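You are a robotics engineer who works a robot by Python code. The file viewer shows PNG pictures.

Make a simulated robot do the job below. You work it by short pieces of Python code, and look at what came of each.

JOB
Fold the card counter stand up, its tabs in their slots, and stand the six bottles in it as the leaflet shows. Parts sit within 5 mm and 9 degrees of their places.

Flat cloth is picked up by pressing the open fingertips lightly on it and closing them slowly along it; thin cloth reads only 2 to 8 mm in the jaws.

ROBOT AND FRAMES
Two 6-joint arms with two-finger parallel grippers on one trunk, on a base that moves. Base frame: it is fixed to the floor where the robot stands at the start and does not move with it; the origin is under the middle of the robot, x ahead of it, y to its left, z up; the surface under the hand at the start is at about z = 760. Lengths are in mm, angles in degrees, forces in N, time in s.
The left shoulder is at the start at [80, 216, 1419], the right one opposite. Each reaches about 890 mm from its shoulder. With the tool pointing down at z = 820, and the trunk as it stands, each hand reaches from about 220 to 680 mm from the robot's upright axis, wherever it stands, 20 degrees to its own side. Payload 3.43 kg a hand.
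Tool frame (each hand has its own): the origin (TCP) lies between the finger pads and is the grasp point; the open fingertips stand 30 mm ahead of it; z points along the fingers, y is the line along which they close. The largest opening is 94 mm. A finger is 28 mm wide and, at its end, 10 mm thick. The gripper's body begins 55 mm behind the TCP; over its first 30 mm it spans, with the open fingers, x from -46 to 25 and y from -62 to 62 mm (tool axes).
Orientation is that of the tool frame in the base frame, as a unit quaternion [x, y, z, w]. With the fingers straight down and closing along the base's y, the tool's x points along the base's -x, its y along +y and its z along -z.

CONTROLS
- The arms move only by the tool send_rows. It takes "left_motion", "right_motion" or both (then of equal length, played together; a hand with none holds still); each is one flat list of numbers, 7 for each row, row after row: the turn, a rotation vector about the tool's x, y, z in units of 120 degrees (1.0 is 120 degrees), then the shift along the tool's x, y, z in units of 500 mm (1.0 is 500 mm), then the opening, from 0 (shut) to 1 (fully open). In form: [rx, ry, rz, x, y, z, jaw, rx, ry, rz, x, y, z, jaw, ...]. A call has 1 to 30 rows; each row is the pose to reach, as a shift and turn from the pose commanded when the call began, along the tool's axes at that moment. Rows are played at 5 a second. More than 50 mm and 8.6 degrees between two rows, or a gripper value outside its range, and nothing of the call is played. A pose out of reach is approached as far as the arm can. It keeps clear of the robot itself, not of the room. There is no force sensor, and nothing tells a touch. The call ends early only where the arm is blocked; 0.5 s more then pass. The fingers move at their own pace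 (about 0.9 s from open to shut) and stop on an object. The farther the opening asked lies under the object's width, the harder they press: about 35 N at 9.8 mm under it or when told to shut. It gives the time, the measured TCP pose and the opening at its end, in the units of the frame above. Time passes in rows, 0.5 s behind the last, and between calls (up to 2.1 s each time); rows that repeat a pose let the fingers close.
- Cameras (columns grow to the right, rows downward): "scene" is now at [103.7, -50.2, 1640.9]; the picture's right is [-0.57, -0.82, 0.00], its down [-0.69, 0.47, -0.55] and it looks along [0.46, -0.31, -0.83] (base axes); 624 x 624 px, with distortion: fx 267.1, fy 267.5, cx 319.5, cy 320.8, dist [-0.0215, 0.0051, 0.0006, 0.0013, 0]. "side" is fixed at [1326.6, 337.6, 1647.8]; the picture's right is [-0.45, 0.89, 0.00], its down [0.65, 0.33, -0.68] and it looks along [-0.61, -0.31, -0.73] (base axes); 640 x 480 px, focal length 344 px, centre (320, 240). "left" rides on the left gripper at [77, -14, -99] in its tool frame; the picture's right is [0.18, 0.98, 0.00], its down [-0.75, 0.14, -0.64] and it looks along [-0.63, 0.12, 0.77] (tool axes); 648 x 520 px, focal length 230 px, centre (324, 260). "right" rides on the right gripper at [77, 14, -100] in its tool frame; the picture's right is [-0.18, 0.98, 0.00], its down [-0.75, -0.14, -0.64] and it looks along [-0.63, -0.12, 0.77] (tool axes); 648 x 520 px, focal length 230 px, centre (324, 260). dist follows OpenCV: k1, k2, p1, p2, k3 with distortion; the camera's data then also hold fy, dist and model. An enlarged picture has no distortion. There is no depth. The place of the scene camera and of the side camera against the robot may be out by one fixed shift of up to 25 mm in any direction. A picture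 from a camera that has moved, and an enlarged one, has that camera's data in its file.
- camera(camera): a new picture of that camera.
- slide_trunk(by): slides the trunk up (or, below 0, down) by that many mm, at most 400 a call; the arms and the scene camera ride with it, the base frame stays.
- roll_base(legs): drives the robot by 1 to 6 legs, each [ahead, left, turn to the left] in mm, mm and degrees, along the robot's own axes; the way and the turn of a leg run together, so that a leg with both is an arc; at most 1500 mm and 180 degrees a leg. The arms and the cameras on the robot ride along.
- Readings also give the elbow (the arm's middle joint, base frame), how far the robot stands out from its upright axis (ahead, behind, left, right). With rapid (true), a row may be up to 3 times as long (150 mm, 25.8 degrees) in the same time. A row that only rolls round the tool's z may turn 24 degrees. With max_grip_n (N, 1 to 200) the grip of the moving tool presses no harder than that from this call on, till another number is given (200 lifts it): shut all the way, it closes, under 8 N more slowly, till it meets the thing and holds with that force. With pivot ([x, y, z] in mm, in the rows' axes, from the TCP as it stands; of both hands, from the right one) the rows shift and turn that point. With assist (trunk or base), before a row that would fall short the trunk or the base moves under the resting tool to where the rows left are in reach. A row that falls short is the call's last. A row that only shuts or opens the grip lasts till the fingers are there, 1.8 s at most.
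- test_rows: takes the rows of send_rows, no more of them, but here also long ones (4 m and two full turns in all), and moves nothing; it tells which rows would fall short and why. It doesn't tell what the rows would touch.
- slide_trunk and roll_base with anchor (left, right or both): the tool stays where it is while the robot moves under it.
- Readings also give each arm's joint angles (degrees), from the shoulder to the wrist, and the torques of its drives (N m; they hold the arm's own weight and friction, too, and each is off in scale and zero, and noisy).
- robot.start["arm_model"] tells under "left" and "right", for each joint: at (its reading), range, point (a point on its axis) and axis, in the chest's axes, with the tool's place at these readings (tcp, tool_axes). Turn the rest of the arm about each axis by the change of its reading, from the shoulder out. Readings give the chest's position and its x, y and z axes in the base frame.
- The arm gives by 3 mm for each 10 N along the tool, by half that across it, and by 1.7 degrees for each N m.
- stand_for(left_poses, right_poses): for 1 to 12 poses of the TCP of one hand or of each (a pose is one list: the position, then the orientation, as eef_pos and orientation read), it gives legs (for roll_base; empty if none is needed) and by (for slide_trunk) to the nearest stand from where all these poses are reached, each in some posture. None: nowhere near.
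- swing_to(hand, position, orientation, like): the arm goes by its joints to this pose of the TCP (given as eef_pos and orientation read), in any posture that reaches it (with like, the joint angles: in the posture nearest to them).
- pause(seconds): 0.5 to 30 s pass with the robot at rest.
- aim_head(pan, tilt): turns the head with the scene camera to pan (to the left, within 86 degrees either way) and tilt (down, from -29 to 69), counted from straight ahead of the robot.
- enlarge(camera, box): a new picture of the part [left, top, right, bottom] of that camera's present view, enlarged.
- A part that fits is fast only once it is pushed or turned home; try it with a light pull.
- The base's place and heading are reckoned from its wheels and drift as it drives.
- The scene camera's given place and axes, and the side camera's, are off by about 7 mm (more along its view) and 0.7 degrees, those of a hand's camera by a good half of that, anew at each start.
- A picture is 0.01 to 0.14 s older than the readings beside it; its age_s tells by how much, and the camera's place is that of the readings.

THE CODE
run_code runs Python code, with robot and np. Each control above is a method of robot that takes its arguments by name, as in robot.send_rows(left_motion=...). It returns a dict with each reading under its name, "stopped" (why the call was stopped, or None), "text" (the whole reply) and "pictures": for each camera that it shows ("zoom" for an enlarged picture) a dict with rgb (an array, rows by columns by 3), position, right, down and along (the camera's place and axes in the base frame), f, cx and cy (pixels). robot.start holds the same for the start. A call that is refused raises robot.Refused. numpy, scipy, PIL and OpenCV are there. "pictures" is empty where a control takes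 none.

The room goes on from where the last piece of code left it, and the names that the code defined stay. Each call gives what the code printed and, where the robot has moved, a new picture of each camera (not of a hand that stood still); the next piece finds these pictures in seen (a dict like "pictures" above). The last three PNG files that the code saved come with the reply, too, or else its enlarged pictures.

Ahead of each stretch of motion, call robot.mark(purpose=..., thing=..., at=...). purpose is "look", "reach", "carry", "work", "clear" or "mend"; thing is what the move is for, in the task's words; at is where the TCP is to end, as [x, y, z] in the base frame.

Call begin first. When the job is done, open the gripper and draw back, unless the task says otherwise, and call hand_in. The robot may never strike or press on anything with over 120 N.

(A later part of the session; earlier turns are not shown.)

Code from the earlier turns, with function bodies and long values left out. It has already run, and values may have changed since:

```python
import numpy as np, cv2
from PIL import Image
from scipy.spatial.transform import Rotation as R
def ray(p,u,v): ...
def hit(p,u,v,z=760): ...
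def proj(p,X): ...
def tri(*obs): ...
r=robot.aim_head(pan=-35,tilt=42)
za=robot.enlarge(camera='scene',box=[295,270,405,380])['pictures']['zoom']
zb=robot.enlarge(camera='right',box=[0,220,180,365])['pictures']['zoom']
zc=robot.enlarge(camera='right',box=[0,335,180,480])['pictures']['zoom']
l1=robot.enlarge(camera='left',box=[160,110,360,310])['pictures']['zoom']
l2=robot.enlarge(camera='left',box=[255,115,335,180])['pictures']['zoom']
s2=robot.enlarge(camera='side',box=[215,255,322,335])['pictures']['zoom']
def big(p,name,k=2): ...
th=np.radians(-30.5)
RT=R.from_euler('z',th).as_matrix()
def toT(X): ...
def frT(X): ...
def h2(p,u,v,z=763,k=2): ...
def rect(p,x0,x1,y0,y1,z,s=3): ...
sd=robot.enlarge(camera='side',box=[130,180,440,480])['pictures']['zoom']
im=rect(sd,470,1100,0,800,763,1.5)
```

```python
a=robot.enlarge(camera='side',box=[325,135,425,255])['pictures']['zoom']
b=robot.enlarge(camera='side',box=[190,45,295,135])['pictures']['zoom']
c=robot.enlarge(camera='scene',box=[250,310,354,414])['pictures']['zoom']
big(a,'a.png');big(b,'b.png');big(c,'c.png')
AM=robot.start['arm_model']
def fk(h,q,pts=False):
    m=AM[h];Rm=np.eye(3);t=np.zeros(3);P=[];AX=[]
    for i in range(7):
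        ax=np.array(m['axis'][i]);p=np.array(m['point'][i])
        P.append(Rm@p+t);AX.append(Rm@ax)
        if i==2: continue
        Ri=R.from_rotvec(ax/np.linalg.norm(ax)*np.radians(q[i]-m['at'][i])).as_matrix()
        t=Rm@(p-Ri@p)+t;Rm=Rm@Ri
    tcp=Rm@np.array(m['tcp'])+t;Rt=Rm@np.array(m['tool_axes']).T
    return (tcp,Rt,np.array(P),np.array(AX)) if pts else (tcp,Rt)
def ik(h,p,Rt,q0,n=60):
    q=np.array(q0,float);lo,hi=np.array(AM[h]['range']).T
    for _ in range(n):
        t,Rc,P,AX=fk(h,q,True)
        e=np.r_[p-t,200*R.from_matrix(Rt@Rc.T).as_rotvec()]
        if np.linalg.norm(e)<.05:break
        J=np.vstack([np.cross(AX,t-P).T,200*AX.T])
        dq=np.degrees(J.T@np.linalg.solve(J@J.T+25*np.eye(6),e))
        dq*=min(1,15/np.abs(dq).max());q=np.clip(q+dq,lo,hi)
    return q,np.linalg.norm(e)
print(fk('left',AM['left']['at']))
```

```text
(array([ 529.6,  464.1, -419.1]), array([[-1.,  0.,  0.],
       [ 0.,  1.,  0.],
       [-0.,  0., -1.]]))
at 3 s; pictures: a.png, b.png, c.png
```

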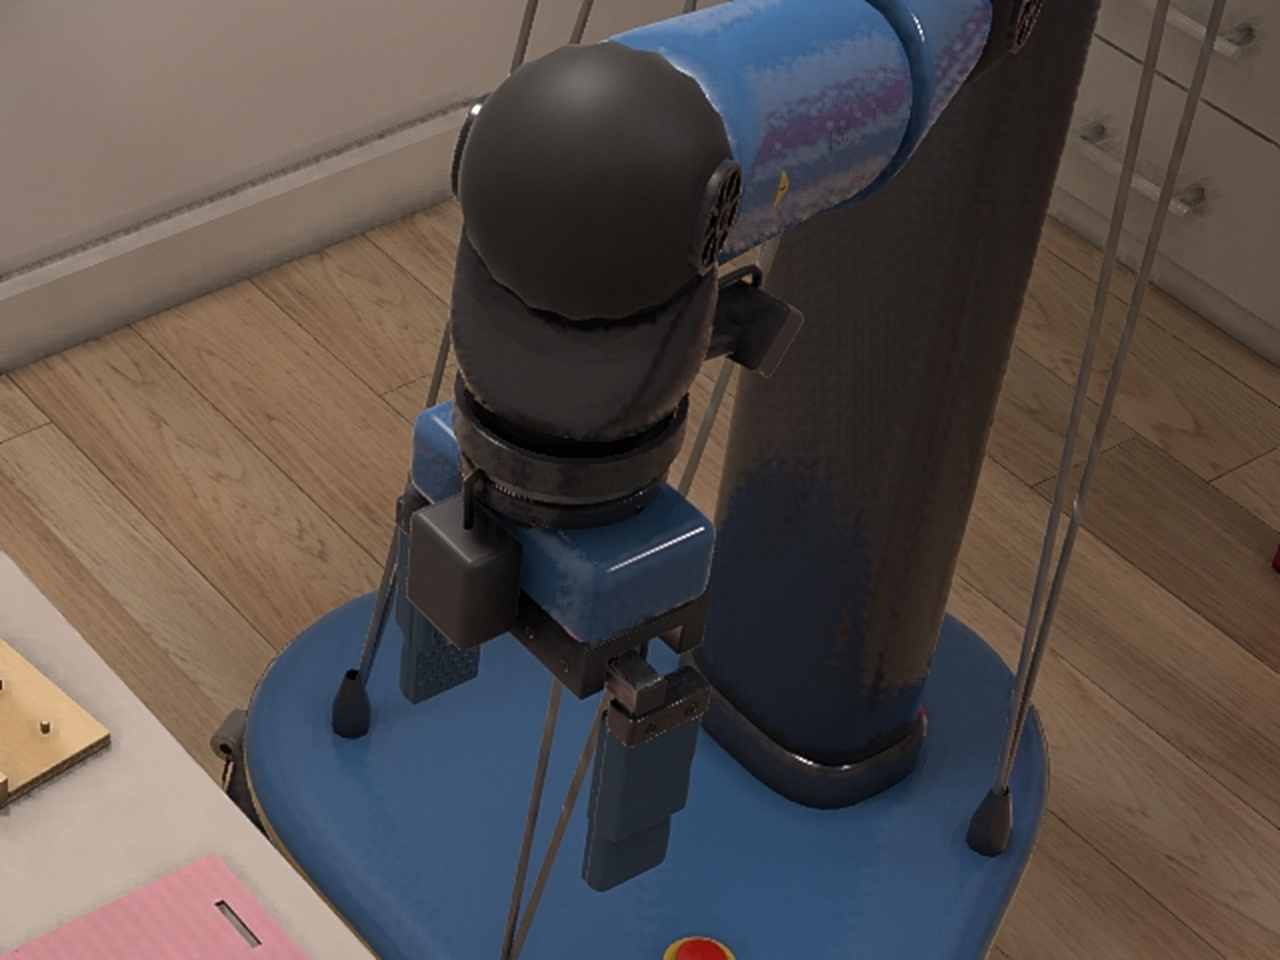

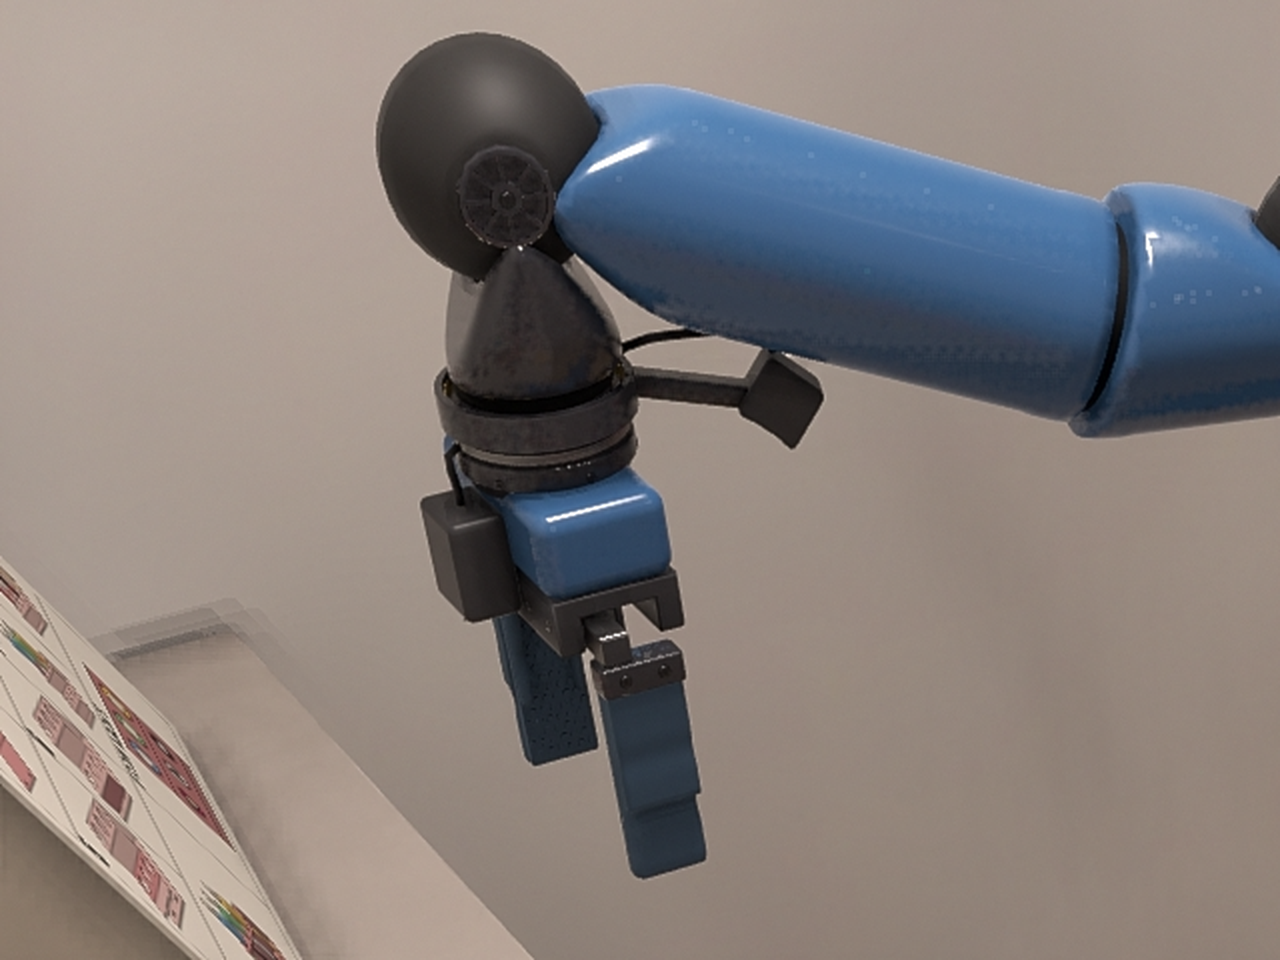

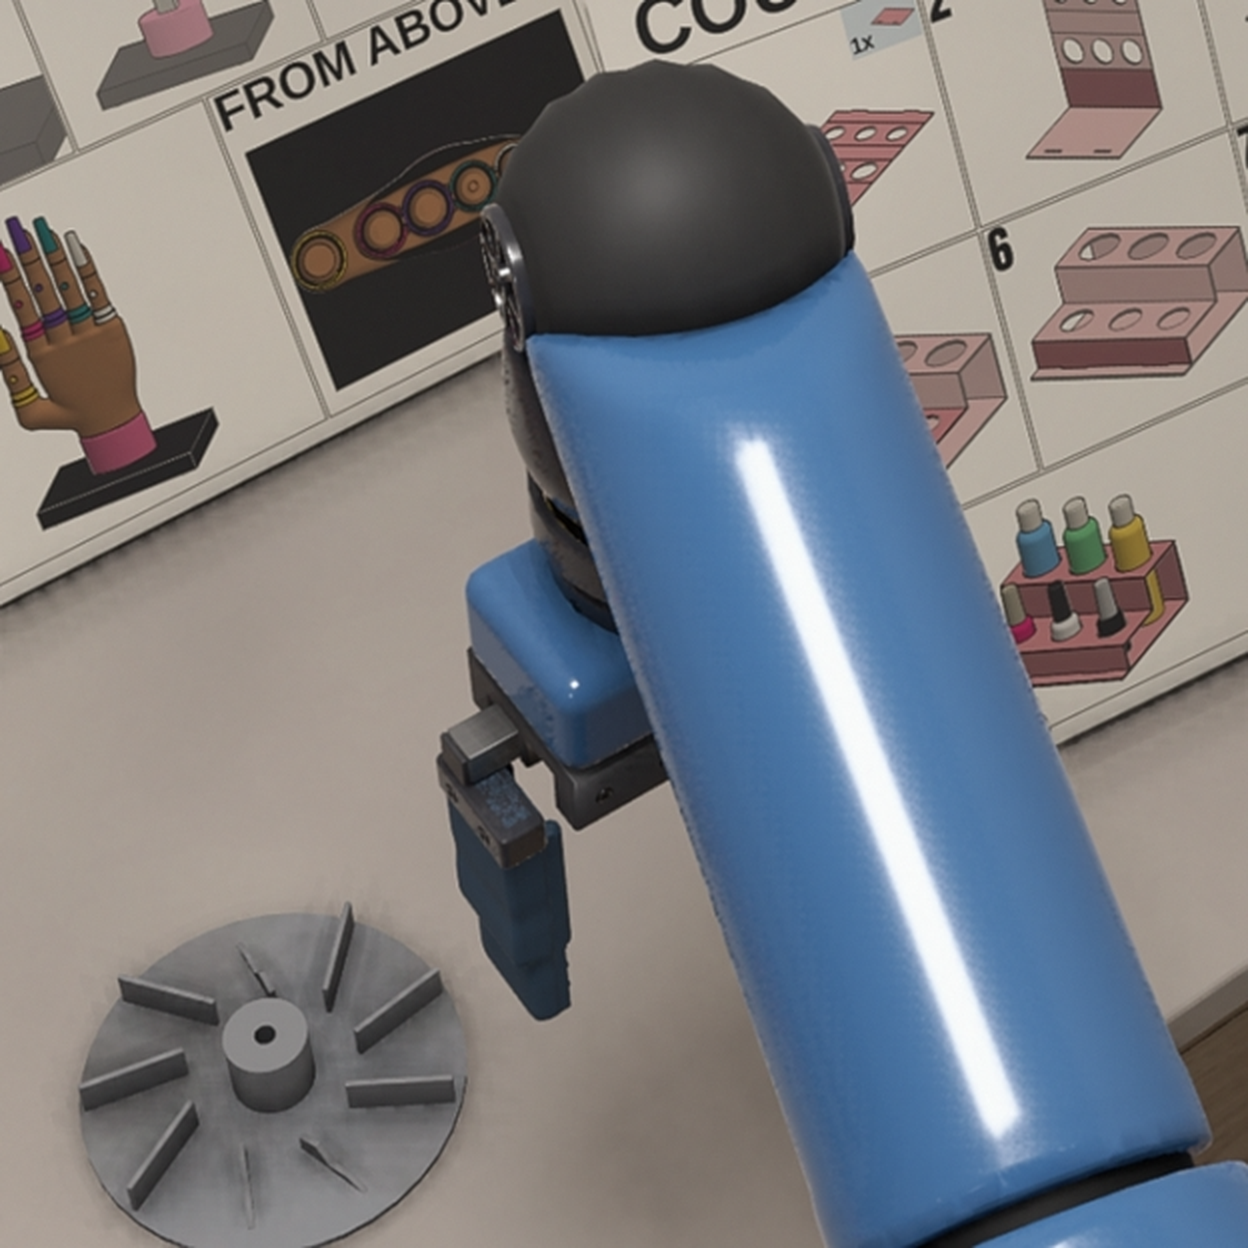

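```python
def Ry(a): return R.from_euler('y',a,degrees=True).as_matrix()
def Rx(a): return R.from_euler('x',a,degrees=True).as_matrix()
def Rz(a): return R.from_euler('z',a,degrees=True).as_matrix()
DOWN=np.diag([-1.,1,-1]); DOWNF=np.diag([1.,-1,-1])
def fold(a): return Ry(-a)   # valley fold towards the robot
def simpath(h,poses,stand,q0,show=True,every=1):
    xr,yr,hd,zc=stand; out=[];q=np.array(q0,float)
    for i,(p,Rt) in enumerate(poses):
        q,e=ik(h,Rz(-hd)@(np.array(p)-[xr,yr,zc]),Rz(-hd)@Rt,q)
        el=Rz(hd)@fk(h,q,True)[2][3]+[xr,yr,zc]
        out.append((q.copy(),e,el))
        if show and (i%every==0 or i==len(poses)-1 or e>1): print(i,np.round(q[[0,1,3,4,5,6]]),round(e,1),'elbow',np.round(el))
    return out
C1=np.array([660,365,761.])
PP=[(C1+fold(a)@np.array([87,0,29.]),fold(a)@DOWNF) for a in range(0,106,5)]
for stand in [(120,365,0,1419),(120,365,0,1300),(120,450,0,1350),(50,400,0,1250)]:
    print(stand); o=simpath('right',PP,stand,[-20,40,0,60,0,-100,-160],every=3)
```

```text
(120, 365, 0, 1419)
0 [ -22.   53.    2.    0.  -54. -158.] 39.8 elbow [ 490.  264. 1231.]
1 [ -22.   53.    2.   -2.  -50. -156.] 21.4 elbow [ 487.  267. 1229.]
2 [ -23.   42.   23.   -5.  -56. -155.] 3.2 elbow [ 449.  256. 1176.]
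3 [ -24.   35.   36.   -7.  -58. -153.] 0.0 elbow [ 419.  247. 1145.]
6 [ -27.   21.   60.  -16.  -55. -146.] 0.0 elbow [ 345.  224. 1094.]
9 [ -31.   11.   70.  -31.  -45. -134.] 0.0 elbow [ 292.  205. 1071.]
12 [ -36.    5.   72.  -57.  -37. -109.] 0.0 elbow [ 256.  190. 1062.]
15 [-40.   3.  65. -93. -39. -73.] 0.0 elbow [ 242.  185. 1059.]
18 [ -44.    6.   48. -121.  -54.  -44.] 0.0 elbow [ 255.  202. 1063.]
21 [ -46.   25.    2. -137.  -85.  -18.] 18.5 elbow [ 329.  281. 1105.]
(120, 365, 0, 1300)
0 [ -22.   43.   41.    0.  -85. -158.] 0.0 elbow [ 456.  250. 1062.]
3 [ -24.   29.   69.   -6.  -84. -156.] 0.0 elbow [ 391.  235. 1003.]
6 [ -27.   19.   84.  -14.  -77. -153.] 0.0 elbow [336. 220. 970.]
9 [ -31.   10.   94.  -24.  -65. -146.] 0.0 elbow [284. 201. 950.]
12 [ -36.    2.   97.  -40.  -52. -133.] 0.0 elbow [241. 179. 940.]
15 [ -40.   -3.   94.  -66.  -43. -109.] 0.0 elbow [213. 160. 936.]
18 [ -44.   -5.   86. -100.  -44.  -77.] 0.0 elbow [203. 153. 936.]
21 [ -46.   -3.   71. -125.  -58.  -52.] 0.0 elbow [214. 164. 937.]
(120, 450, 0, 1350)
0 [ -13.   39.   39.   -0.  -79. -167.] 0.0 elbow [ 451.  294. 1094.]
3 [ -15.   24.   68.   -4.  -78. -165.] 0.0 elbow [ 376.  282. 1035.]
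6 [ -17.   13.   84.   -9.  -68. -161.] 0.0 elbow [ 313.  270. 1006.]
9 [ -20.    4.   93.  -17.  -54. -155.] 0.0 elbow [256. 255. 991.]
12 [ -23.   -4.   95.  -34.  -38. -140.] 0.0 elbow [209. 238. 986.]
15 [ -27.   -9.   91.  -73.  -27. -102.] 0.0 elbow [181. 225. 987.]
18 [ -30.  -10.   81. -119.  -35.  -55.] 0.0 elbow [177. 221. 987.]
21 [ -32.   -6.   63. -142.  -56.  -32.] 0.0 elbow [200. 235. 986.]
(50, 400, 0, 1250)
0 [ -16.   67.    2.   -0.  -69. -164.] 8.1 elbow [ 464.  282. 1145.]
1 [ -17.   79.   10.    1.  115. -162.] 798.8 elbow [ 477.  288. 1220.]
2 [ -18.   68.   10.    4.  115. -157.] 756.7 elbow [ 463.  290. 1149.]
3 [ -20.   68.   17.   13.  110. -145.] 784.9 elbow [ 459.  303. 1149.]
6 [ -20.   29.   78.  -10.  -79. -160.] 0.0 elbow [323. 256. 950.]
9 [ -23.   19.   91.  -17.  -68. -156.] 0.0 elbow [269. 243. 919.]
12 [ -26.   10.   97.  -28.  -53. -148.] 0.0 elbow [218. 227. 899.]
15 [ -29.    3.   97.  -50.  -38. -129.] 0.0 elbow [177. 211. 890.]
18 [-31.  -1.  91. -91. -31. -89.] 0.0 elbow [155. 200. 887.]
21 [ -33.   -1.   79. -129.  -42.  -52.] 0.0 elbow [157. 202. 887.]
at 3 s; pictures: none, as the robot has not moved
```

```python
LEN=[60.5,54,34.5,54,24.5]
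def chain(angs,c1=None,LEN=None):
    c1=C1 if c1 is None else c1; LEN=globals()['LEN'] if LEN is None else LEN
    P=[np.array(c1,float)];Rs=[];a=0
    for L,d in zip(LEN,angs):
        a+=d;Rs.append(fold(a));P.append(P[-1]+fold(a)@np.array([L,0,0]))
    return P,Rs
def frame(x,z):
    x=np.array(x,float);z=np.array(z,float);z/=np.linalg.norm(z);x-=z*(x@z);x/=np.linalg.norm(x);return np.c_[x,np.cross(z,x),z]
def Bpose(angs,sg=-1):
    P,Rs=chain(angs); return P[4]+Rs[4]@np.array([19,85-18+30,0]),Rs[4]@frame([sg,0,0],[0,-1,0])
def lin(a,b,n): return [np.array(a,float)+(np.array(b,float)-a)*t for t in np.linspace(0,1,n+1)[1:]]
path=[np.array([90,0,0,0,0.])]+lin([90,0,0,0,0],[90,0,0,-30,0],4)+lin([90,0,0,-30,0],[90,0,105,-110,110],14)+lin([90,0,105,-110,110],[90,0,90,-90,90],3)+lin([90,0,90,-90,90],[90,62,90,-90,90],8)
for stand in [(120,380,0,1330),(120,420,0,1330)]:
  print(stand)
  for sg in (-1,1):
    t=np.radians(50);z=np.array([0,-np.sin(t),-np.cos(t)])
    RH=frame([0,sg*-1*np.cos(t),sg*np.sin(t)],z)
    print('H',sg);o=simpath('left',[(np.array([580,455,790.]),RH)],stand,[10,30,0,80,-50,-80,sg*90])
    print('B',sg);o=simpath('left',[Bpose(a,sg) for a in path],stand,o[0][0],every=5)
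```

```text
(120, 380, 0, 1330)
H -1
0 [  2.   4.  83.  50. -90. -93.] 0.0 elbow [265. 598. 972.]
B -1
0 [  9.  18.  76.  91. -99. -86.] 0.0 elbow [344. 618. 997.]
5 [  8.  23.  67.  90. -98. -69.] 0.0 elbow [ 373.  621. 1011.]
10 [   9.   15.   77.   90.  -99. -115.] 0.0 elbow [330. 617. 991.]
15 [  10.   11.   77.   90. -100. -167.] 0.0 elbow [305. 614. 982.]
16 [  10.   11.   76.   90. -100. -172.] 22.0 elbow [304. 614. 982.]
17 [  10.   11.   75.   89. -100. -172.] 60.5 elbow [304. 614. 982.]
18 [  10.   11.   73.   89. -100. -172.] 99.2 elbow [305. 614. 982.]
19 [  10.   11.   75.   89. -100. -172.] 78.0 elbow [301. 613. 981.]
20 [  10.   10.   77.   89. -100. -172.] 56.9 elbow [298. 613. 980.]
21 [  10.   10.   78.   90. -100. -172.] 36.0 elbow [295. 612. 979.]
22 [  10.    8.   79.   89. -100. -172.] 66.1 elbow [283. 611. 976.]
23 [  11.    6.   80.   89. -101. -172.] 98.1 elbow [271. 609. 973.]
24 [  11.    4.   79.   89. -101. -172.] 131.6 elbow [262. 608. 972.]
25 [  11.    3.   78.   88. -101. -172.] 166.5 elbow [256. 607. 970.]
26 [  12.    3.   76.   88. -101. -172.] 202.7 elbow [252. 606. 970.]
27 [  12.    3.   73.   87. -101. -172.] 240.0 elbow [252. 606. 970.]
28 [  12.    3.   70.   86. -101. -172.] 278.3 elbow [255. 607. 970.]
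29 [  12.    4.   65.   86. -101. -172.] 317.5 elbow [261. 609. 971.]
H 1
0 [  2.   4.  83.  50. -90.  87.] 0.0 elbow [265. 598. 972.]
B 1
0 [  9.  18.  76.  91. -99.  94.] 0.0 elbow [344. 618. 997.]
5 [  8.  23.  67.  90. -98. 111.] 0.0 elbow [ 373.  621. 1011.]
10 [  9.  15.  77.  90. -99.  65.] 0.0 elbow [330. 617. 991.]
15 [  10.   11.   77.   90. -100.   13.] 0.0 elbow [305. 614. 982.]
20 [  10.   10.   77.   89. -100.   -8.] 0.0 elbow [298. 613. 980.]
25 [  11.    3.   78.   88. -101.  -40.] 0.0 elbow [256. 607. 970.]
29 [  12.    4.   65.   86. -101.  -83.] 0.0 elbow [261. 609. 971.]
(120, 420, 0, 1330)
H -1
0 [ -4.   4.  83.  50. -86. -90.] 0.0 elbow [265. 632. 972.]
B -1
0 [  4.  17.  77.  90. -94. -85.] 0.0 elbow [341. 645. 995.]
5 [  4.  22.  68.  90. -94. -69.] 0.0 elbow [ 370.  647. 1009.]
10 [   4.   15.   78.   90.  -94. -115.] 0.0 elbow [326. 645. 989.]
15 [   4.   10.   79.   90.  -94. -167.] 0.0 elbow [301. 643. 980.]
16 [   4.   10.   78.   90.  -94. -172.] 21.0 elbow [300. 643. 980.]
17 [   4.   10.   76.   90.  -94. -172.] 59.3 elbow [300. 643. 980.]
18 [   4.   10.   75.   90.  -94. -172.] 97.9 elbow [301. 643. 980.]
19 [   4.   10.   76.   90.  -94. -172.] 76.8 elbow [297. 643. 979.]
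20 [   4.    9.   78.   90.  -94. -172.] 55.8 elbow [294. 643. 978.]
21 [   4.    9.   79.   90.  -94. -172.] 35.0 elbow [291. 643. 978.]
22 [   5.    7.   80.   90.  -95. -172.] 65.2 elbow [278. 642. 975.]
23 [   5.    5.   81.   90.  -95. -172.] 97.1 elbow [267. 641. 972.]
24 [   5.    3.   80.   89.  -95. -172.] 130.6 elbow [258. 641. 971.]
25 [   5.    2.   79.   89.  -95. -172.] 165.5 elbow [251. 640. 970.]
26 [   5.    2.   77.   89.  -95. -172.] 201.5 elbow [247. 640. 969.]
27 [   5.    2.   75.   89.  -95. -172.] 238.6 elbow [247. 640. 969.]
28 [   5.    2.   71.   88.  -95. -172.] 276.6 elbow [249. 640. 969.]
29 [   5.    3.   67.   88.  -95. -172.] 315.6 elbow [256. 641. 970.]
H 1
0 [ -4.   4.  83.  50. -86.  90.] 0.0 elbow [265. 632. 972.]
B 1
0 [  4.  17.  77.  90. -94.  95.] 0.0 elbow [341. 645. 995.]
5 [  4.  22.  68.  90. -94. 111.] 0.0 elbow [ 370.  647. 1009.]
10 [  4.  15.  78.  90. -94.  65.] 0.0 elbow [326. 645. 989.]
15 [  4.  10.  79.  90. -94.  13.] 0.0 elbow [301. 643. 980.]
20 [  4.   9.  78.  90. -94.  -8.] 0.0 elbow [294. 643. 978.]
25 [  5.   2.  79.  89. -95. -39.] 0.0 elbow [251. 640. 970.]
29 [  5.   3.  66.  88. -95. -82.] 0.0 elbow [256. 641. 970.]
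at 3 s; pictures: none, as the robot has not moved
```

```python
from scipy.spatial.transform import Slerp
LAST=r
def meas(h,r=None):
    r=LAST if r is None else r
    return toT(r[h+'_eef_pos']),RT.T@R.from_quat(r[h+'_orientation']).as_matrix()
CMD={};JAW={'left':1.,'right':1.}
def resync(r,hs=('left','right')):
    global LAST; LAST=r
    for h in hs: CMD[h]=meas(h,r)
def stand(r=None):
    r=LAST if r is None else r
    c=toT(r['chest position']);return (c[0],c[1],r['robot x, y, heading'][2]+30.5,c[2])
def rep(r=None,hs=('left','right')):
    r=LAST if r is None else r
    print('t',r['clock'],'stopped',r['stopped'],'stand',np.array(stand(r)))
    for h in hs:
        p,Rm=meas(h,r);e=p-CMD[h][0];er=R.from_matrix(Rm@CMD[h][1].T).as_rotvec(degrees=True)
        print(h,p,'err',e,er,'w',r[h+'_gripper_width'],'q',np.array(r[h+'_joint angles'])[[0,1,3,4,5,6]],'tq',np.array(r[h+'_joint torques'])[[0,1,3,4,5,6]].tolist())
def rows(h,poses):
    p0,R0=CMD[h];out=[]
    for p,Rm,j in poses:
        out+=list(R.from_matrix(R0.T@Rm).as_rotvec(degrees=True)/120)+list(R0.T@(np.array(p,float)-p0)/500)+[float(np.clip(j,0,1))]
    return [float(x) for x in out]
def play(left=None,right=None,**kw):
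    global LAST
    d={h:list(v) for h,v in (('left',left),('right',right)) if v}
    n=max(len(v) for v in d.values())
    for h in d: d[h]+= [d[h][-1]]*(n-len(d[h]))
    nc=-(-n//30);m=-(-n//nc)
    for i in range(0,n,m):
        r=robot.send_rows(**{h+'_motion':rows(h,v[i:i+m]) for h,v in d.items()},**kw);LAST=r
        for h,v in d.items():
            p,Rm,j=v[i:i+m][-1];CMD[h]=(np.array(p,float),Rm);JAW[h]=j
        if r['stopped']: print('STOPPED',r['stopped'],r['text']);break
    return r
def curve(h,wps,n=None,vmax=40,wmax=7.5,start=None,smooth=True,ease=True):
    """wps: (p,R,jaw); rounded path from the commanded pose"""
    s=(CMD[h][0],CMD[h][1],JAW[h]) if start is None else start
    W=[s]+list(wps);P=np.array([np.r_[w[0],w[2]] for w in W],float);Q=R.from_matrix(np.array([w[1] for w in W]))
    seg=[max(np.linalg.norm(P[i+1,:3]-P[i,:3])/vmax,np.degrees((Q[i].inv()*Q[i+1]).magnitude())/wmax,1e-3) for i in range(len(W)-1)]
    T=np.r_[0,np.cumsum(seg)]
    if n is None: n=max(1,int(np.ceil(T[-1]*(1.12 if ease else 1)+(1 if ease else 0))))
    u=np.arange(1,n+1)/n
    if ease and n>3:
        v=np.ones(n);v[0]=.55;v[-1]=.35;v[-2]=.75;u=np.cumsum(v)/v.sum()
    t=np.clip(u*T[-1],0,T[-1])
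    from scipy.interpolate import PchipInterpolator,interp1d
    X=(PchipInterpolator(T,P) if smooth and len(W)>2 else interp1d(T,P,axis=0))(t)
    Rs=Slerp(T,Q)(t).as_matrix()
    out=[(X[i,:3],Rs[i],X[i,3]) for i in range(n)]
    prev=s
    for o in out:
        if np.linalg.norm(o[0]-prev[0])>49 or np.degrees(R.from_matrix(prev[1].T@o[1]).magnitude())>8.5:
            return curve(h,wps,n+1,vmax,wmax,start,smooth,ease)
        prev=o
    return out
def check(h,poses,every=5,st=None): return simpath(h,[(p,Rm) for p,Rm,j in poses],stand() if st is None else st,LAST[h+'_joint angles'],every=every)
def test(**d):
    return robot.test_rows(**{h+'_motion':rows(h,v) for h,v in d.items()})['text']
def mark(purpose,thing,p): robot.mark(purpose=purpose,thing=thing,at=[round(float(x),1) for x in frT(p)])
def drive(x,y,hd,**kw):
    o=LAST['robot x, y, heading'];c=toT([o[0],o[1],0]);h0=o[2]+30.5
    d=Rz(-h0)@(np.array([x,y,0])-c)
    r=robot.roll_base(legs=[[float(d[0]),float(d[1]),float(hd-h0)]],**kw);resync(r);return r
resync(r)
mark('reach','card counter stand',[675,55,970])
r=drive(120,390,0.4)
r=robot.aim_head(pan=0,tilt=58);resync(r);rep()
```

```text
t 7.7 stopped None stand [ 118.2  386.1    0.3 1419.1]
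left [644.6 853.8 999.9] err [0. 0. 0.] [0. 0. 0.] w 93.9 q [  29.    28.6   83.7    0.  -112.3  -29. ] tq [-0.48, 13.52, 4.56, -0.05, -0.1, -0.07]
right [670.7  54.6 970.7] err [0. 0. 0.] [0. 0. 0.] w 93.9 q [  14.2   22.8   87.8    0.  -110.6  -14.2] tq [0.49, 15.91, 7.51, 0.0, -0.03, -0.01]
at 8 s; pictures: scene, right, left, side
```

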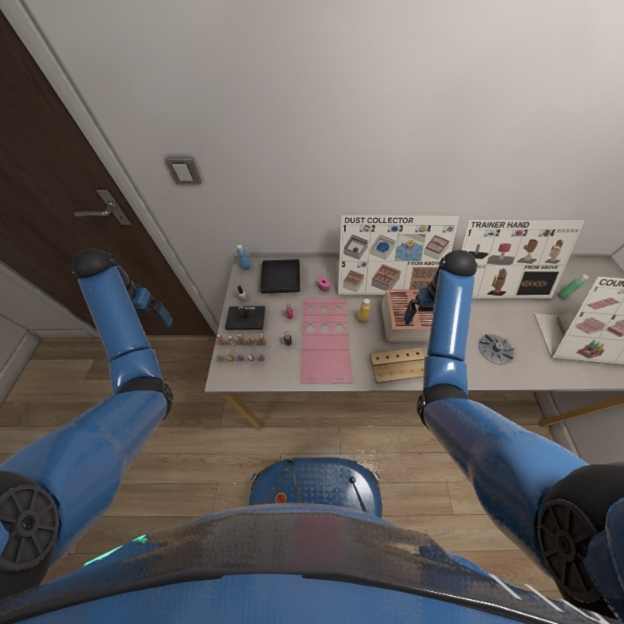

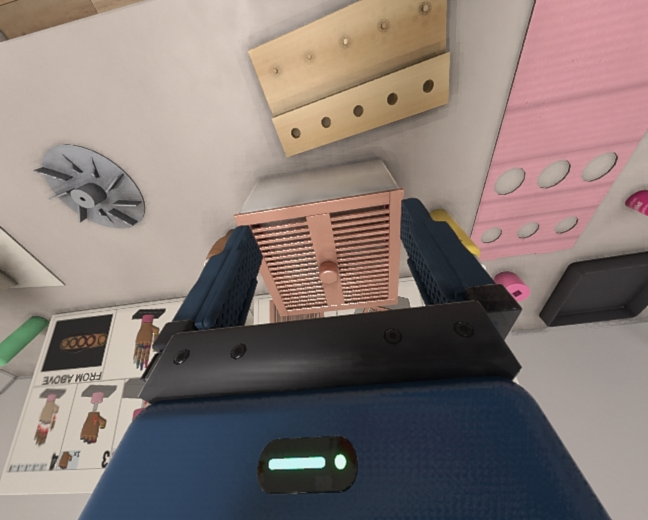

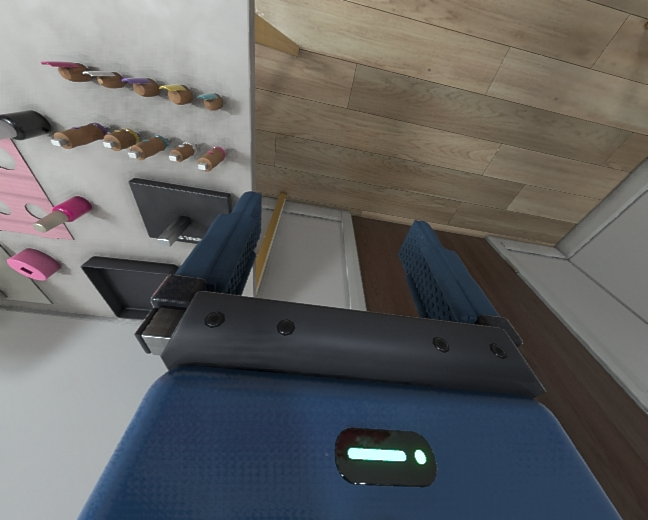

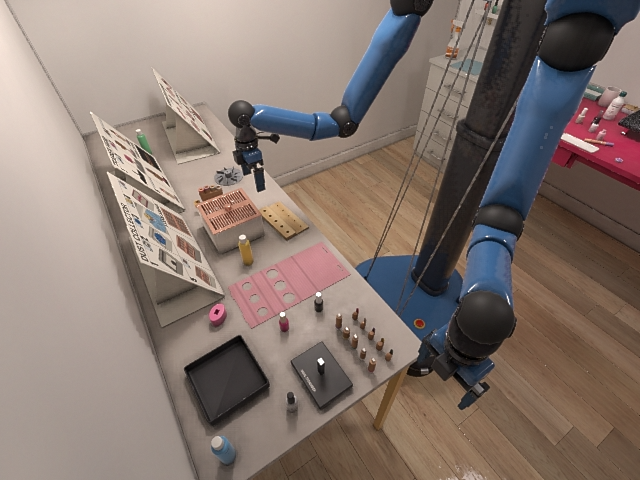

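```python
PICS={}
def snap(name,cam,box):
    p=robot.enlarge(camera=cam,box=box)['pictures']['zoom'];p=dict(p);p['cam']=cam;p['box']=box
    if cam in('left','right'): p['tool']=meas(cam)
    PICS[name]=p;return p
snap('r0','right',[440,0,648,270]);snap('s0','scene',[272,285,380,393]);snap('l0','left',[0,100,180,260])
snap('s0L','scene',[200,230,310,340]);snap('s0R','scene',[520,240,624,344]);snap('s0Y','scene',[330,270,434,374])
t=np.radians(50);RH=frame([0,-np.cos(t),np.sin(t)],[0,-np.sin(t),-np.cos(t)])
RHpre=frame([0,-np.cos(.6),np.sin(.6)],[0,-np.sin(.6),-np.cos(.6)])
# right hand: roll half a turn on the way (sign found by the arm model)
best=None
for sg in (1,-1):
    pr=curve('right',[(np.array([700,210,1000.]),Rz(sg*90)@DOWN,1),(np.array([740,365,985.]),Rz(sg*179.6)@DOWN,1)],wmax=8.2)
    o=simpath('right',[(p,Rm) for p,Rm,j in pr],stand(),LAST['right_joint angles'],show=False)
    print(sg,max(x[1] for x in o),o[-1][0],len(pr))
    if max(x[1] for x in o)<1: best=pr
pl=curve('left',[(np.array([580,520,970.]),RHpre,.35)],n=len(best))
check('left',pl,8)
print(test(left=pl,right=best))
```

```text
1 0.04919215318604114 [ -19.4   38.9    0.    63.     0.  -101.9 -159.9] 26
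-1 95.42588708025463 [ -19.4   38.9    0.    63.     0.  -101.9  172. ] 26
0 [  28.   28.   84.    0. -113.  -26.] 0.0 elbow [ 375.  700. 1117.]
2 [  27.   27.   86.    2. -115.  -17.] 6.2 elbow [ 373.  691. 1113.]
3 [  26.   26.   87.    3. -115.  -12.] 13.3 elbow [ 371.  687. 1111.]
4 [  25.   26.   87.    4. -115.   -7.] 19.9 elbow [ 369.  682. 1109.]
5 [  24.   25.   88.    5. -115.   -2.] 26.0 elbow [ 367.  678. 1107.]
6 [  23.   24.   89.    6. -115.    3.] 31.4 elbow [ 365.  674. 1104.]
7 [  22.   24.   90.    8. -115.    8.] 36.2 elbow [ 363.  670. 1102.]
8 [  21.   23.   90.   10. -115.   14.] 40.2 elbow [ 360.  666. 1100.]
9 [  20.   22.   91.   11. -115.   19.] 43.3 elbow [ 357.  662. 1098.]
10 [  19.   21.   92.   13. -115.   24.] 45.6 elbow [ 353.  658. 1095.]
11 [  19.   21.   93.   15. -115.   30.] 46.9 elbow [ 350.  655. 1093.]
12 [  18.   20.   94.   17. -115.   35.] 47.2 elbow [ 346.  651. 1090.]
13 [  17.   19.   94.   19. -115.   41.] 46.5 elbow [ 341.  647. 1088.]
14 [  16.   18.   95.   21. -115.   46.] 44.7 elbow [ 336.  643. 1085.]
15 [  15.   17.   96.   23. -115.   52.] 41.9 elbow [ 331.  639. 1083.]
16 [  14.   16.   97.   25. -115.   57.] 38.1 elbow [ 326.  635. 1080.]
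17 [  13.   15.   98.   27. -115.   62.] 33.2 elbow [ 320.  632. 1078.]
18 [  12.   13.   99.   29. -115.   67.] 27.4 elbow [ 314.  628. 1075.]
19 [  11.   12.  100.   30. -115.   73.] 20.6 elbow [ 307.  624. 1073.]
20 [  10.   11.  101.   32. -115.   78.] 13.0 elbow [ 301.  621. 1071.]
21 [   9.   10.  102.   33. -115.   83.] 4.5 elbow [ 294.  618. 1068.]
24 [   5.    6.  104.   36. -110.   96.] 0.0 elbow [ 273.  610. 1063.]
25 [   5.    6.  105.   37. -110.   98.] 0.0 elbow [ 271.  609. 1063.]
left hand would fall short: row 3, 4, 5, 6, 7, 8, 9, 10, 11, 12, 13, 14, 15, 16, 17, 18, 19, 20, 21, 22, 23, 24, 25, 26 (row 3: joint 5 at its end (1 is at the shoulder); short by 8.0 mm and 2.0 degrees; another posture of the arm reaches the last pose; with assist the robot looks for a place from which the rows are in reach)
at 8 s; pictures: scene, side, 029_zoom.png, 030_zoom.png, 031_zoom.png
```

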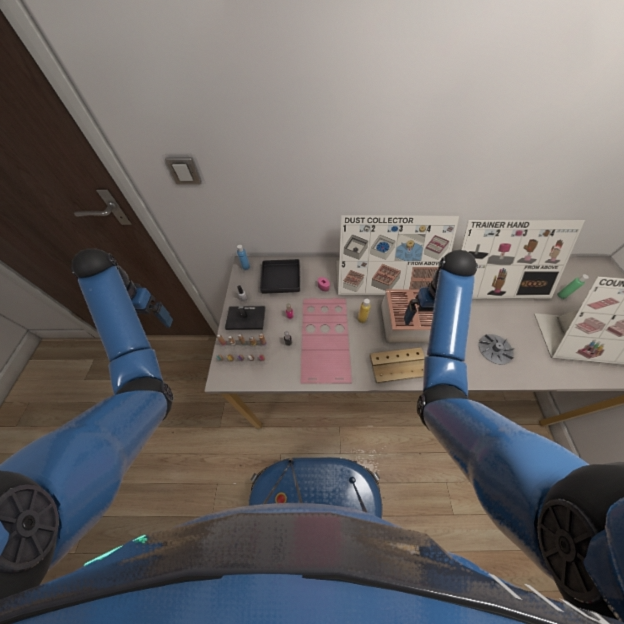

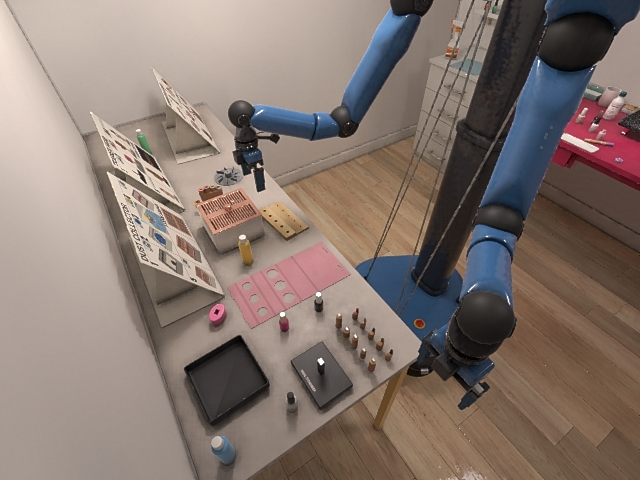

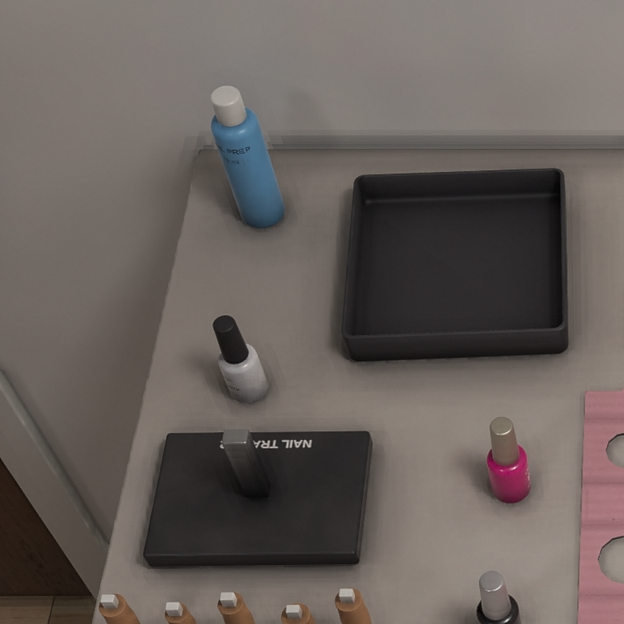

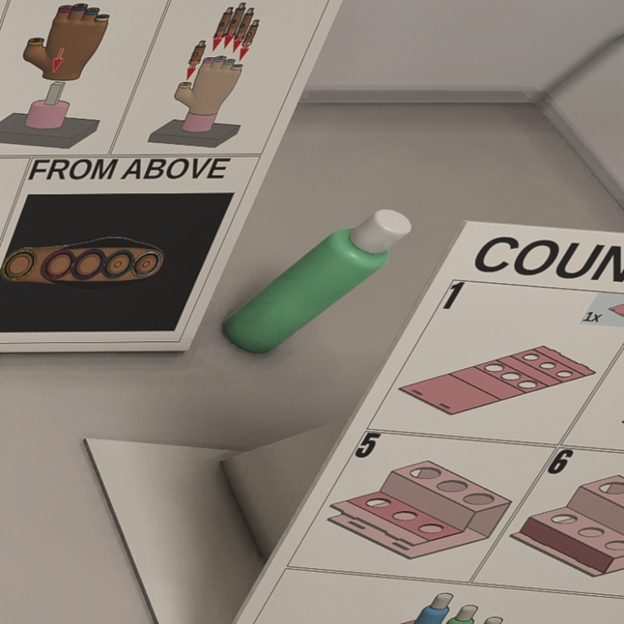

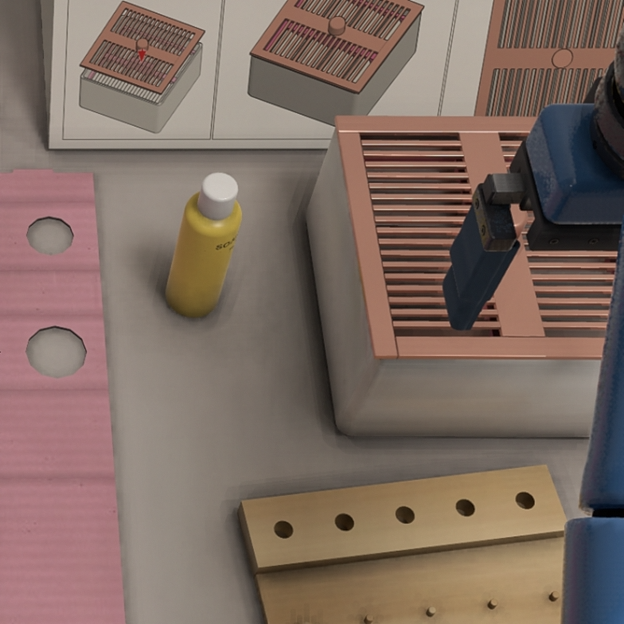

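```python
def jpath(h,p,Rm,j,n=None,q1=None,lift=0):
    xr,yr,hd,zc=stand();o=np.array([xr,yr,zc]);q0=np.array(LAST[h+'_joint angles'],float)
    q0,_=ik(h,Rz(-hd)@(CMD[h][0]-o),Rz(-hd)@CMD[h][1],q0)
    q1,e=ik(h,Rz(-hd)@(np.array(p)-o),Rz(-hd)@Rm,q0 if q1 is None else q1,200)
    assert e<1,(e,q1)
    W=[]
    for u in np.linspace(0,1,13)[1:]:
        t,Rt=fk(h,q0+(q1-q0)*u);W.append((Rz(hd)@t+o+[0,0,lift*np.sin(np.pi*u)],Rz(hd)@Rt,JAW[h]+(j-JAW[h])*u))
    W[-1]=(np.array(p,float),Rm,j)
    return curve(h,W,n=n)
pl=jpath('left',[580,520,970.],RHpre,.35,n=len(best))
print(np.array([p for p,_,_ in pl[::4]]))
tx=test(left=pl,right=best);print(tx)
if 'short' not in tx or 'no row' in tx.lower():
    mark('reach','card counter stand',best[-1][0])
    play(left=pl,right=best);rep()
    snap('r1','right',[170,40,480,300]);snap('l1','left',[150,60,480,325])
```

```text
[[646.2 845.7 997.8]
 [652.6 786.5 984.8]
 [651.7 727.7 975.2]
 [643.3 670.8 969.1]
 [628.2 616.7 966.3]
 [607.  566.6 966.6]
 [582.5 523.8 969.6]]
every row is in reach
t 13.4 stopped None stand [ 118.   385.9    0.3 1419.1]
left [579.6 519.8 970.3] err [-0.4 -0.2  0.3] [-0.2  0.2 -0. ] w 33.5 q [   4.7    6.1  104.7   36.9 -110.2   98.3] tq [-0.47, 8.01, 4.62, 0.65, 0.07, -0.06]
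right [738.5 366.5 986.7] err [-1.5  1.5  1.7] [-0.1 -0.1 -0.2] w 93.9 q [ -19.6   38.5   64.1   -0.2 -102.4 -159.5] tq [0.31, 19.68, 7.99, 0.01, 0.1, 0.12]
at 13 s; pictures: scene, right, left, side, 036_zoom.png, 037_zoom.png
```

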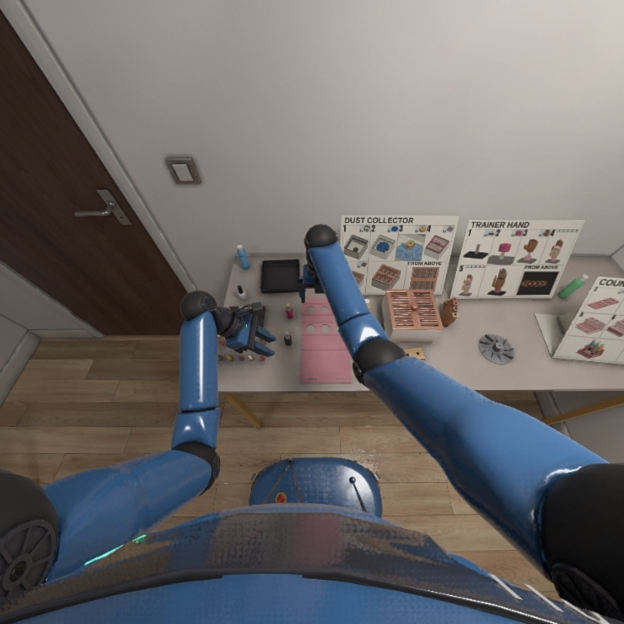

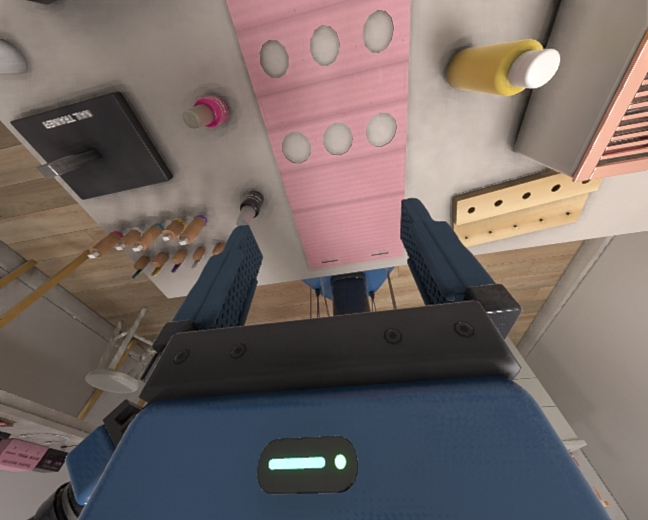

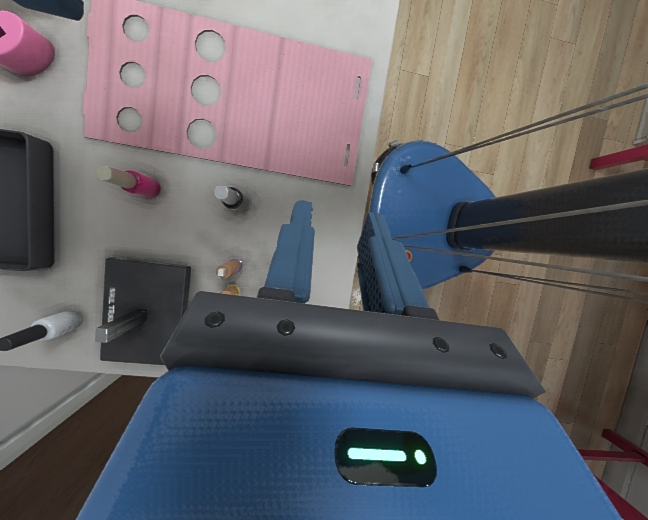

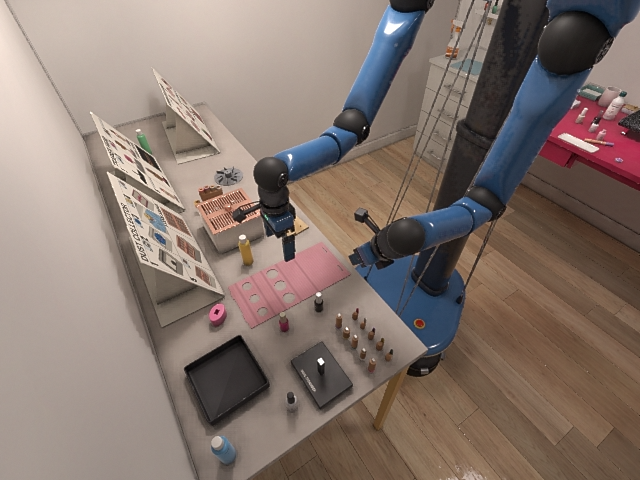

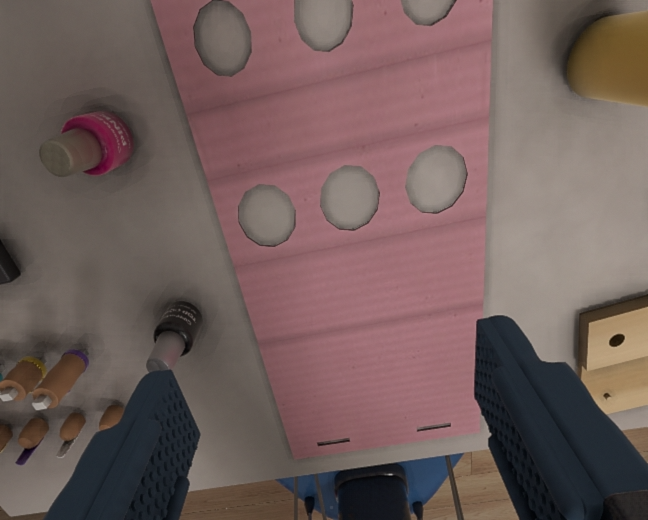

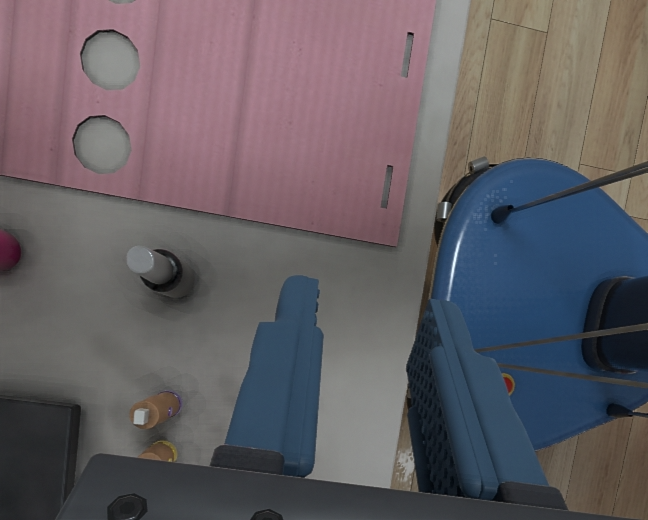

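```python
snap('l1b','left',[70,0,390,200]);snap('r1b','right',[210,0,430,180])
mark('reach','card counter stand',[740,365,895])
r=robot.slide_trunk(by=-90);LAST=r
for h in CMD: CMD[h]=(CMD[h][0]+[0,0,-90],CMD[h][1])
rep()
snap('r2','right',[190,0,480,290]);snap('l2','left',[0,0,400,200]);snap('r2b','right',[230,30,460,200]);snap('l2b','left',[140,0,400,200])
```

```text
t 15.0 stopped None stand [ 117.2  387.5    0.3 1329.1]
left [580.7 519.9 881.2] err [ 0.7 -0.1  1.2] [-0.   0.3 -0.1] w 33.5 q [   4.7    6.1  104.7   36.9 -110.1   98.2] tq [-0.2, 6.66, 4.36, 0.35, 0.03, -0.13]
right [737.  366.5 894.8] err [-3.   1.5 -0.2] [-0.1 -0.3 -0.3] w 93.9 q [ -19.7   38.3   64.3   -0.2 -102.4 -159.4] tq [0.11, 19.65, 7.32, 0.03, 0.08, 0.08]
at 15 s; pictures: scene, right, left, side, 043_zoom.png, 044_zoom.png, 045_zoom.png
```

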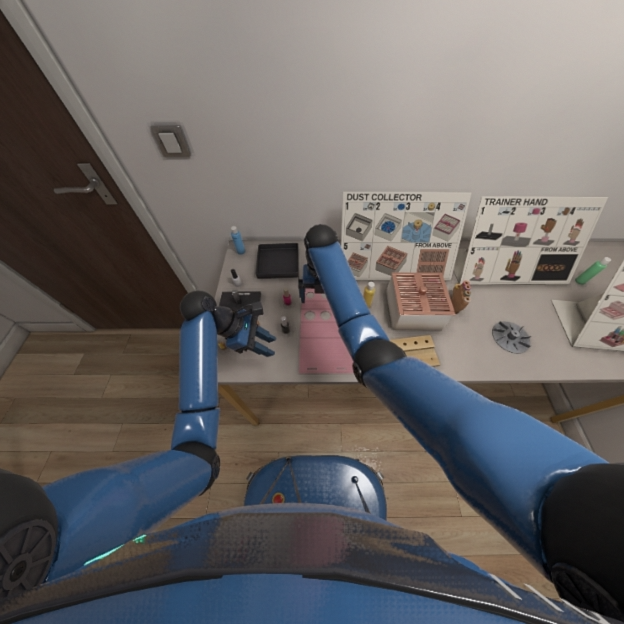

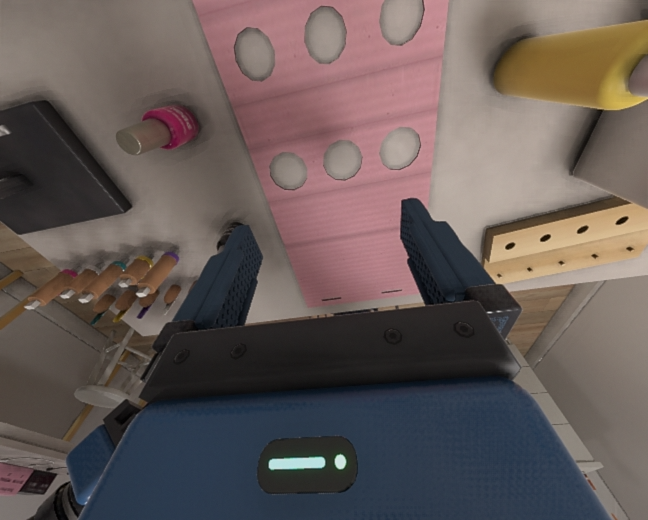

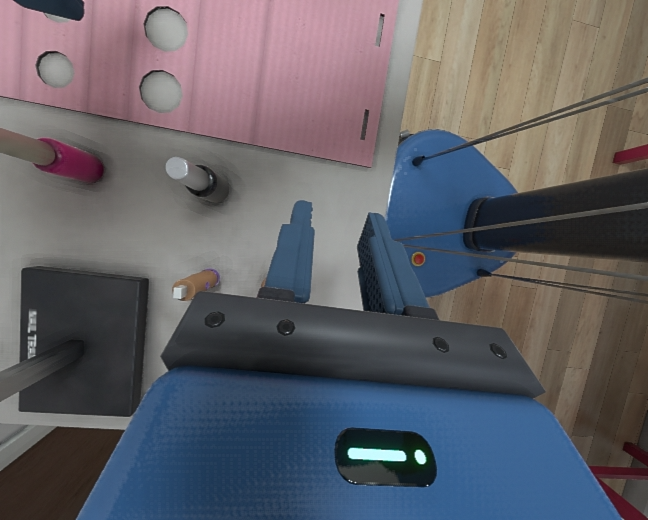

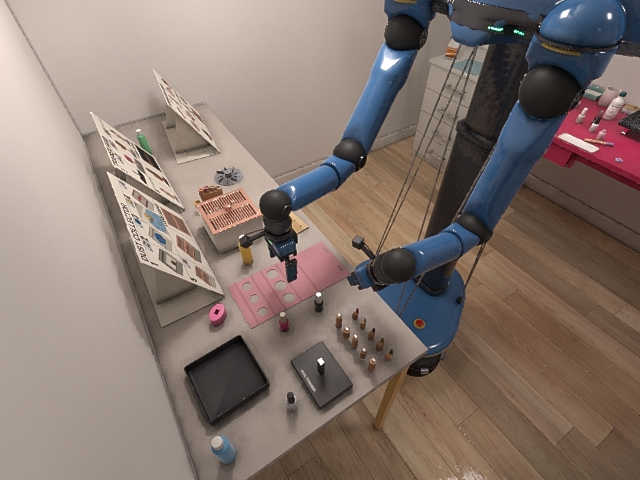

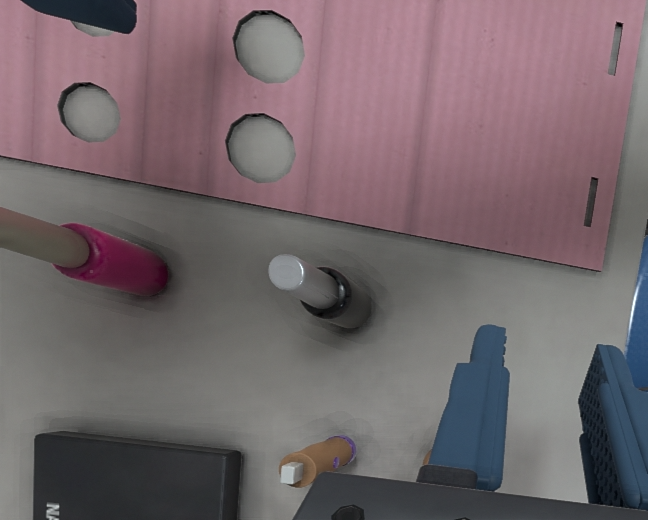

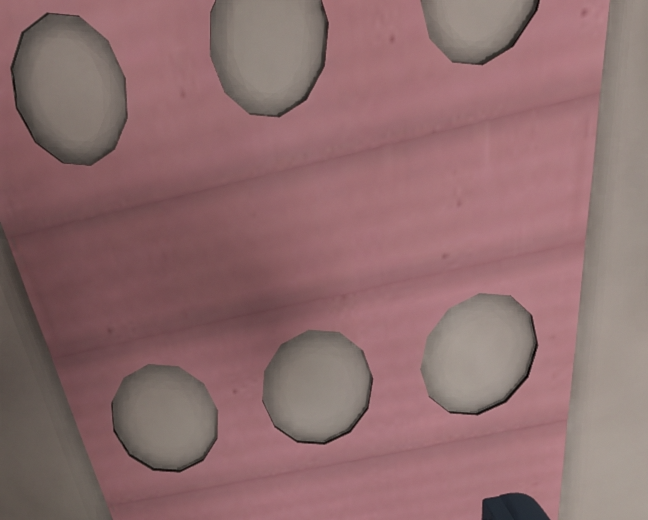

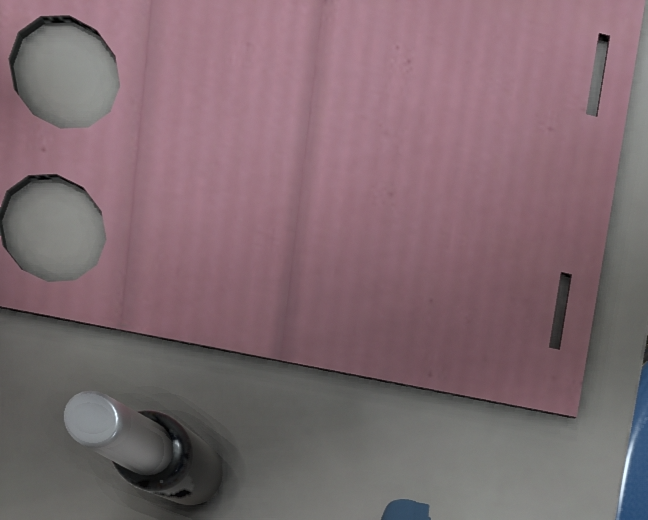

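```python
a=snap('rfL','right',[200,215,300,295]);b=snap('rfR','right',[370,190,470,270]);c=snap('lf','left',[280,190,400,286])
def toolproj(p,X):
    tp,tR=p['tool'];return proj(p,frT(tp+tR@np.array(X,float)))
def ov(p,name,pts,k=2):
    im=cv2.resize(p['rgb'],None,fx=k,fy=k,interpolation=cv2.INTER_CUBIC)
    im=np.clip(255*(im/255.)**.6,0,255).astype('u1')
    for uv in pts:
        cv2.circle(im,tuple(int(round((x+.5)*k-.5)) for x in uv),3,(255,255,0),-1)
    Image.fromarray(im).save(name)
for p,nm,w in((a,'a.png',93.9),(b,'b.png',93.9),(c,'c.png',33.5)):
    ov(p,nm,[toolproj(p,[x,s*(w/2+d),30]) for x in(-14,14) for s in(-1,1) for d in (0,10)])
```

```text
at 15 s; pictures: a.png, b.png, c.png
```

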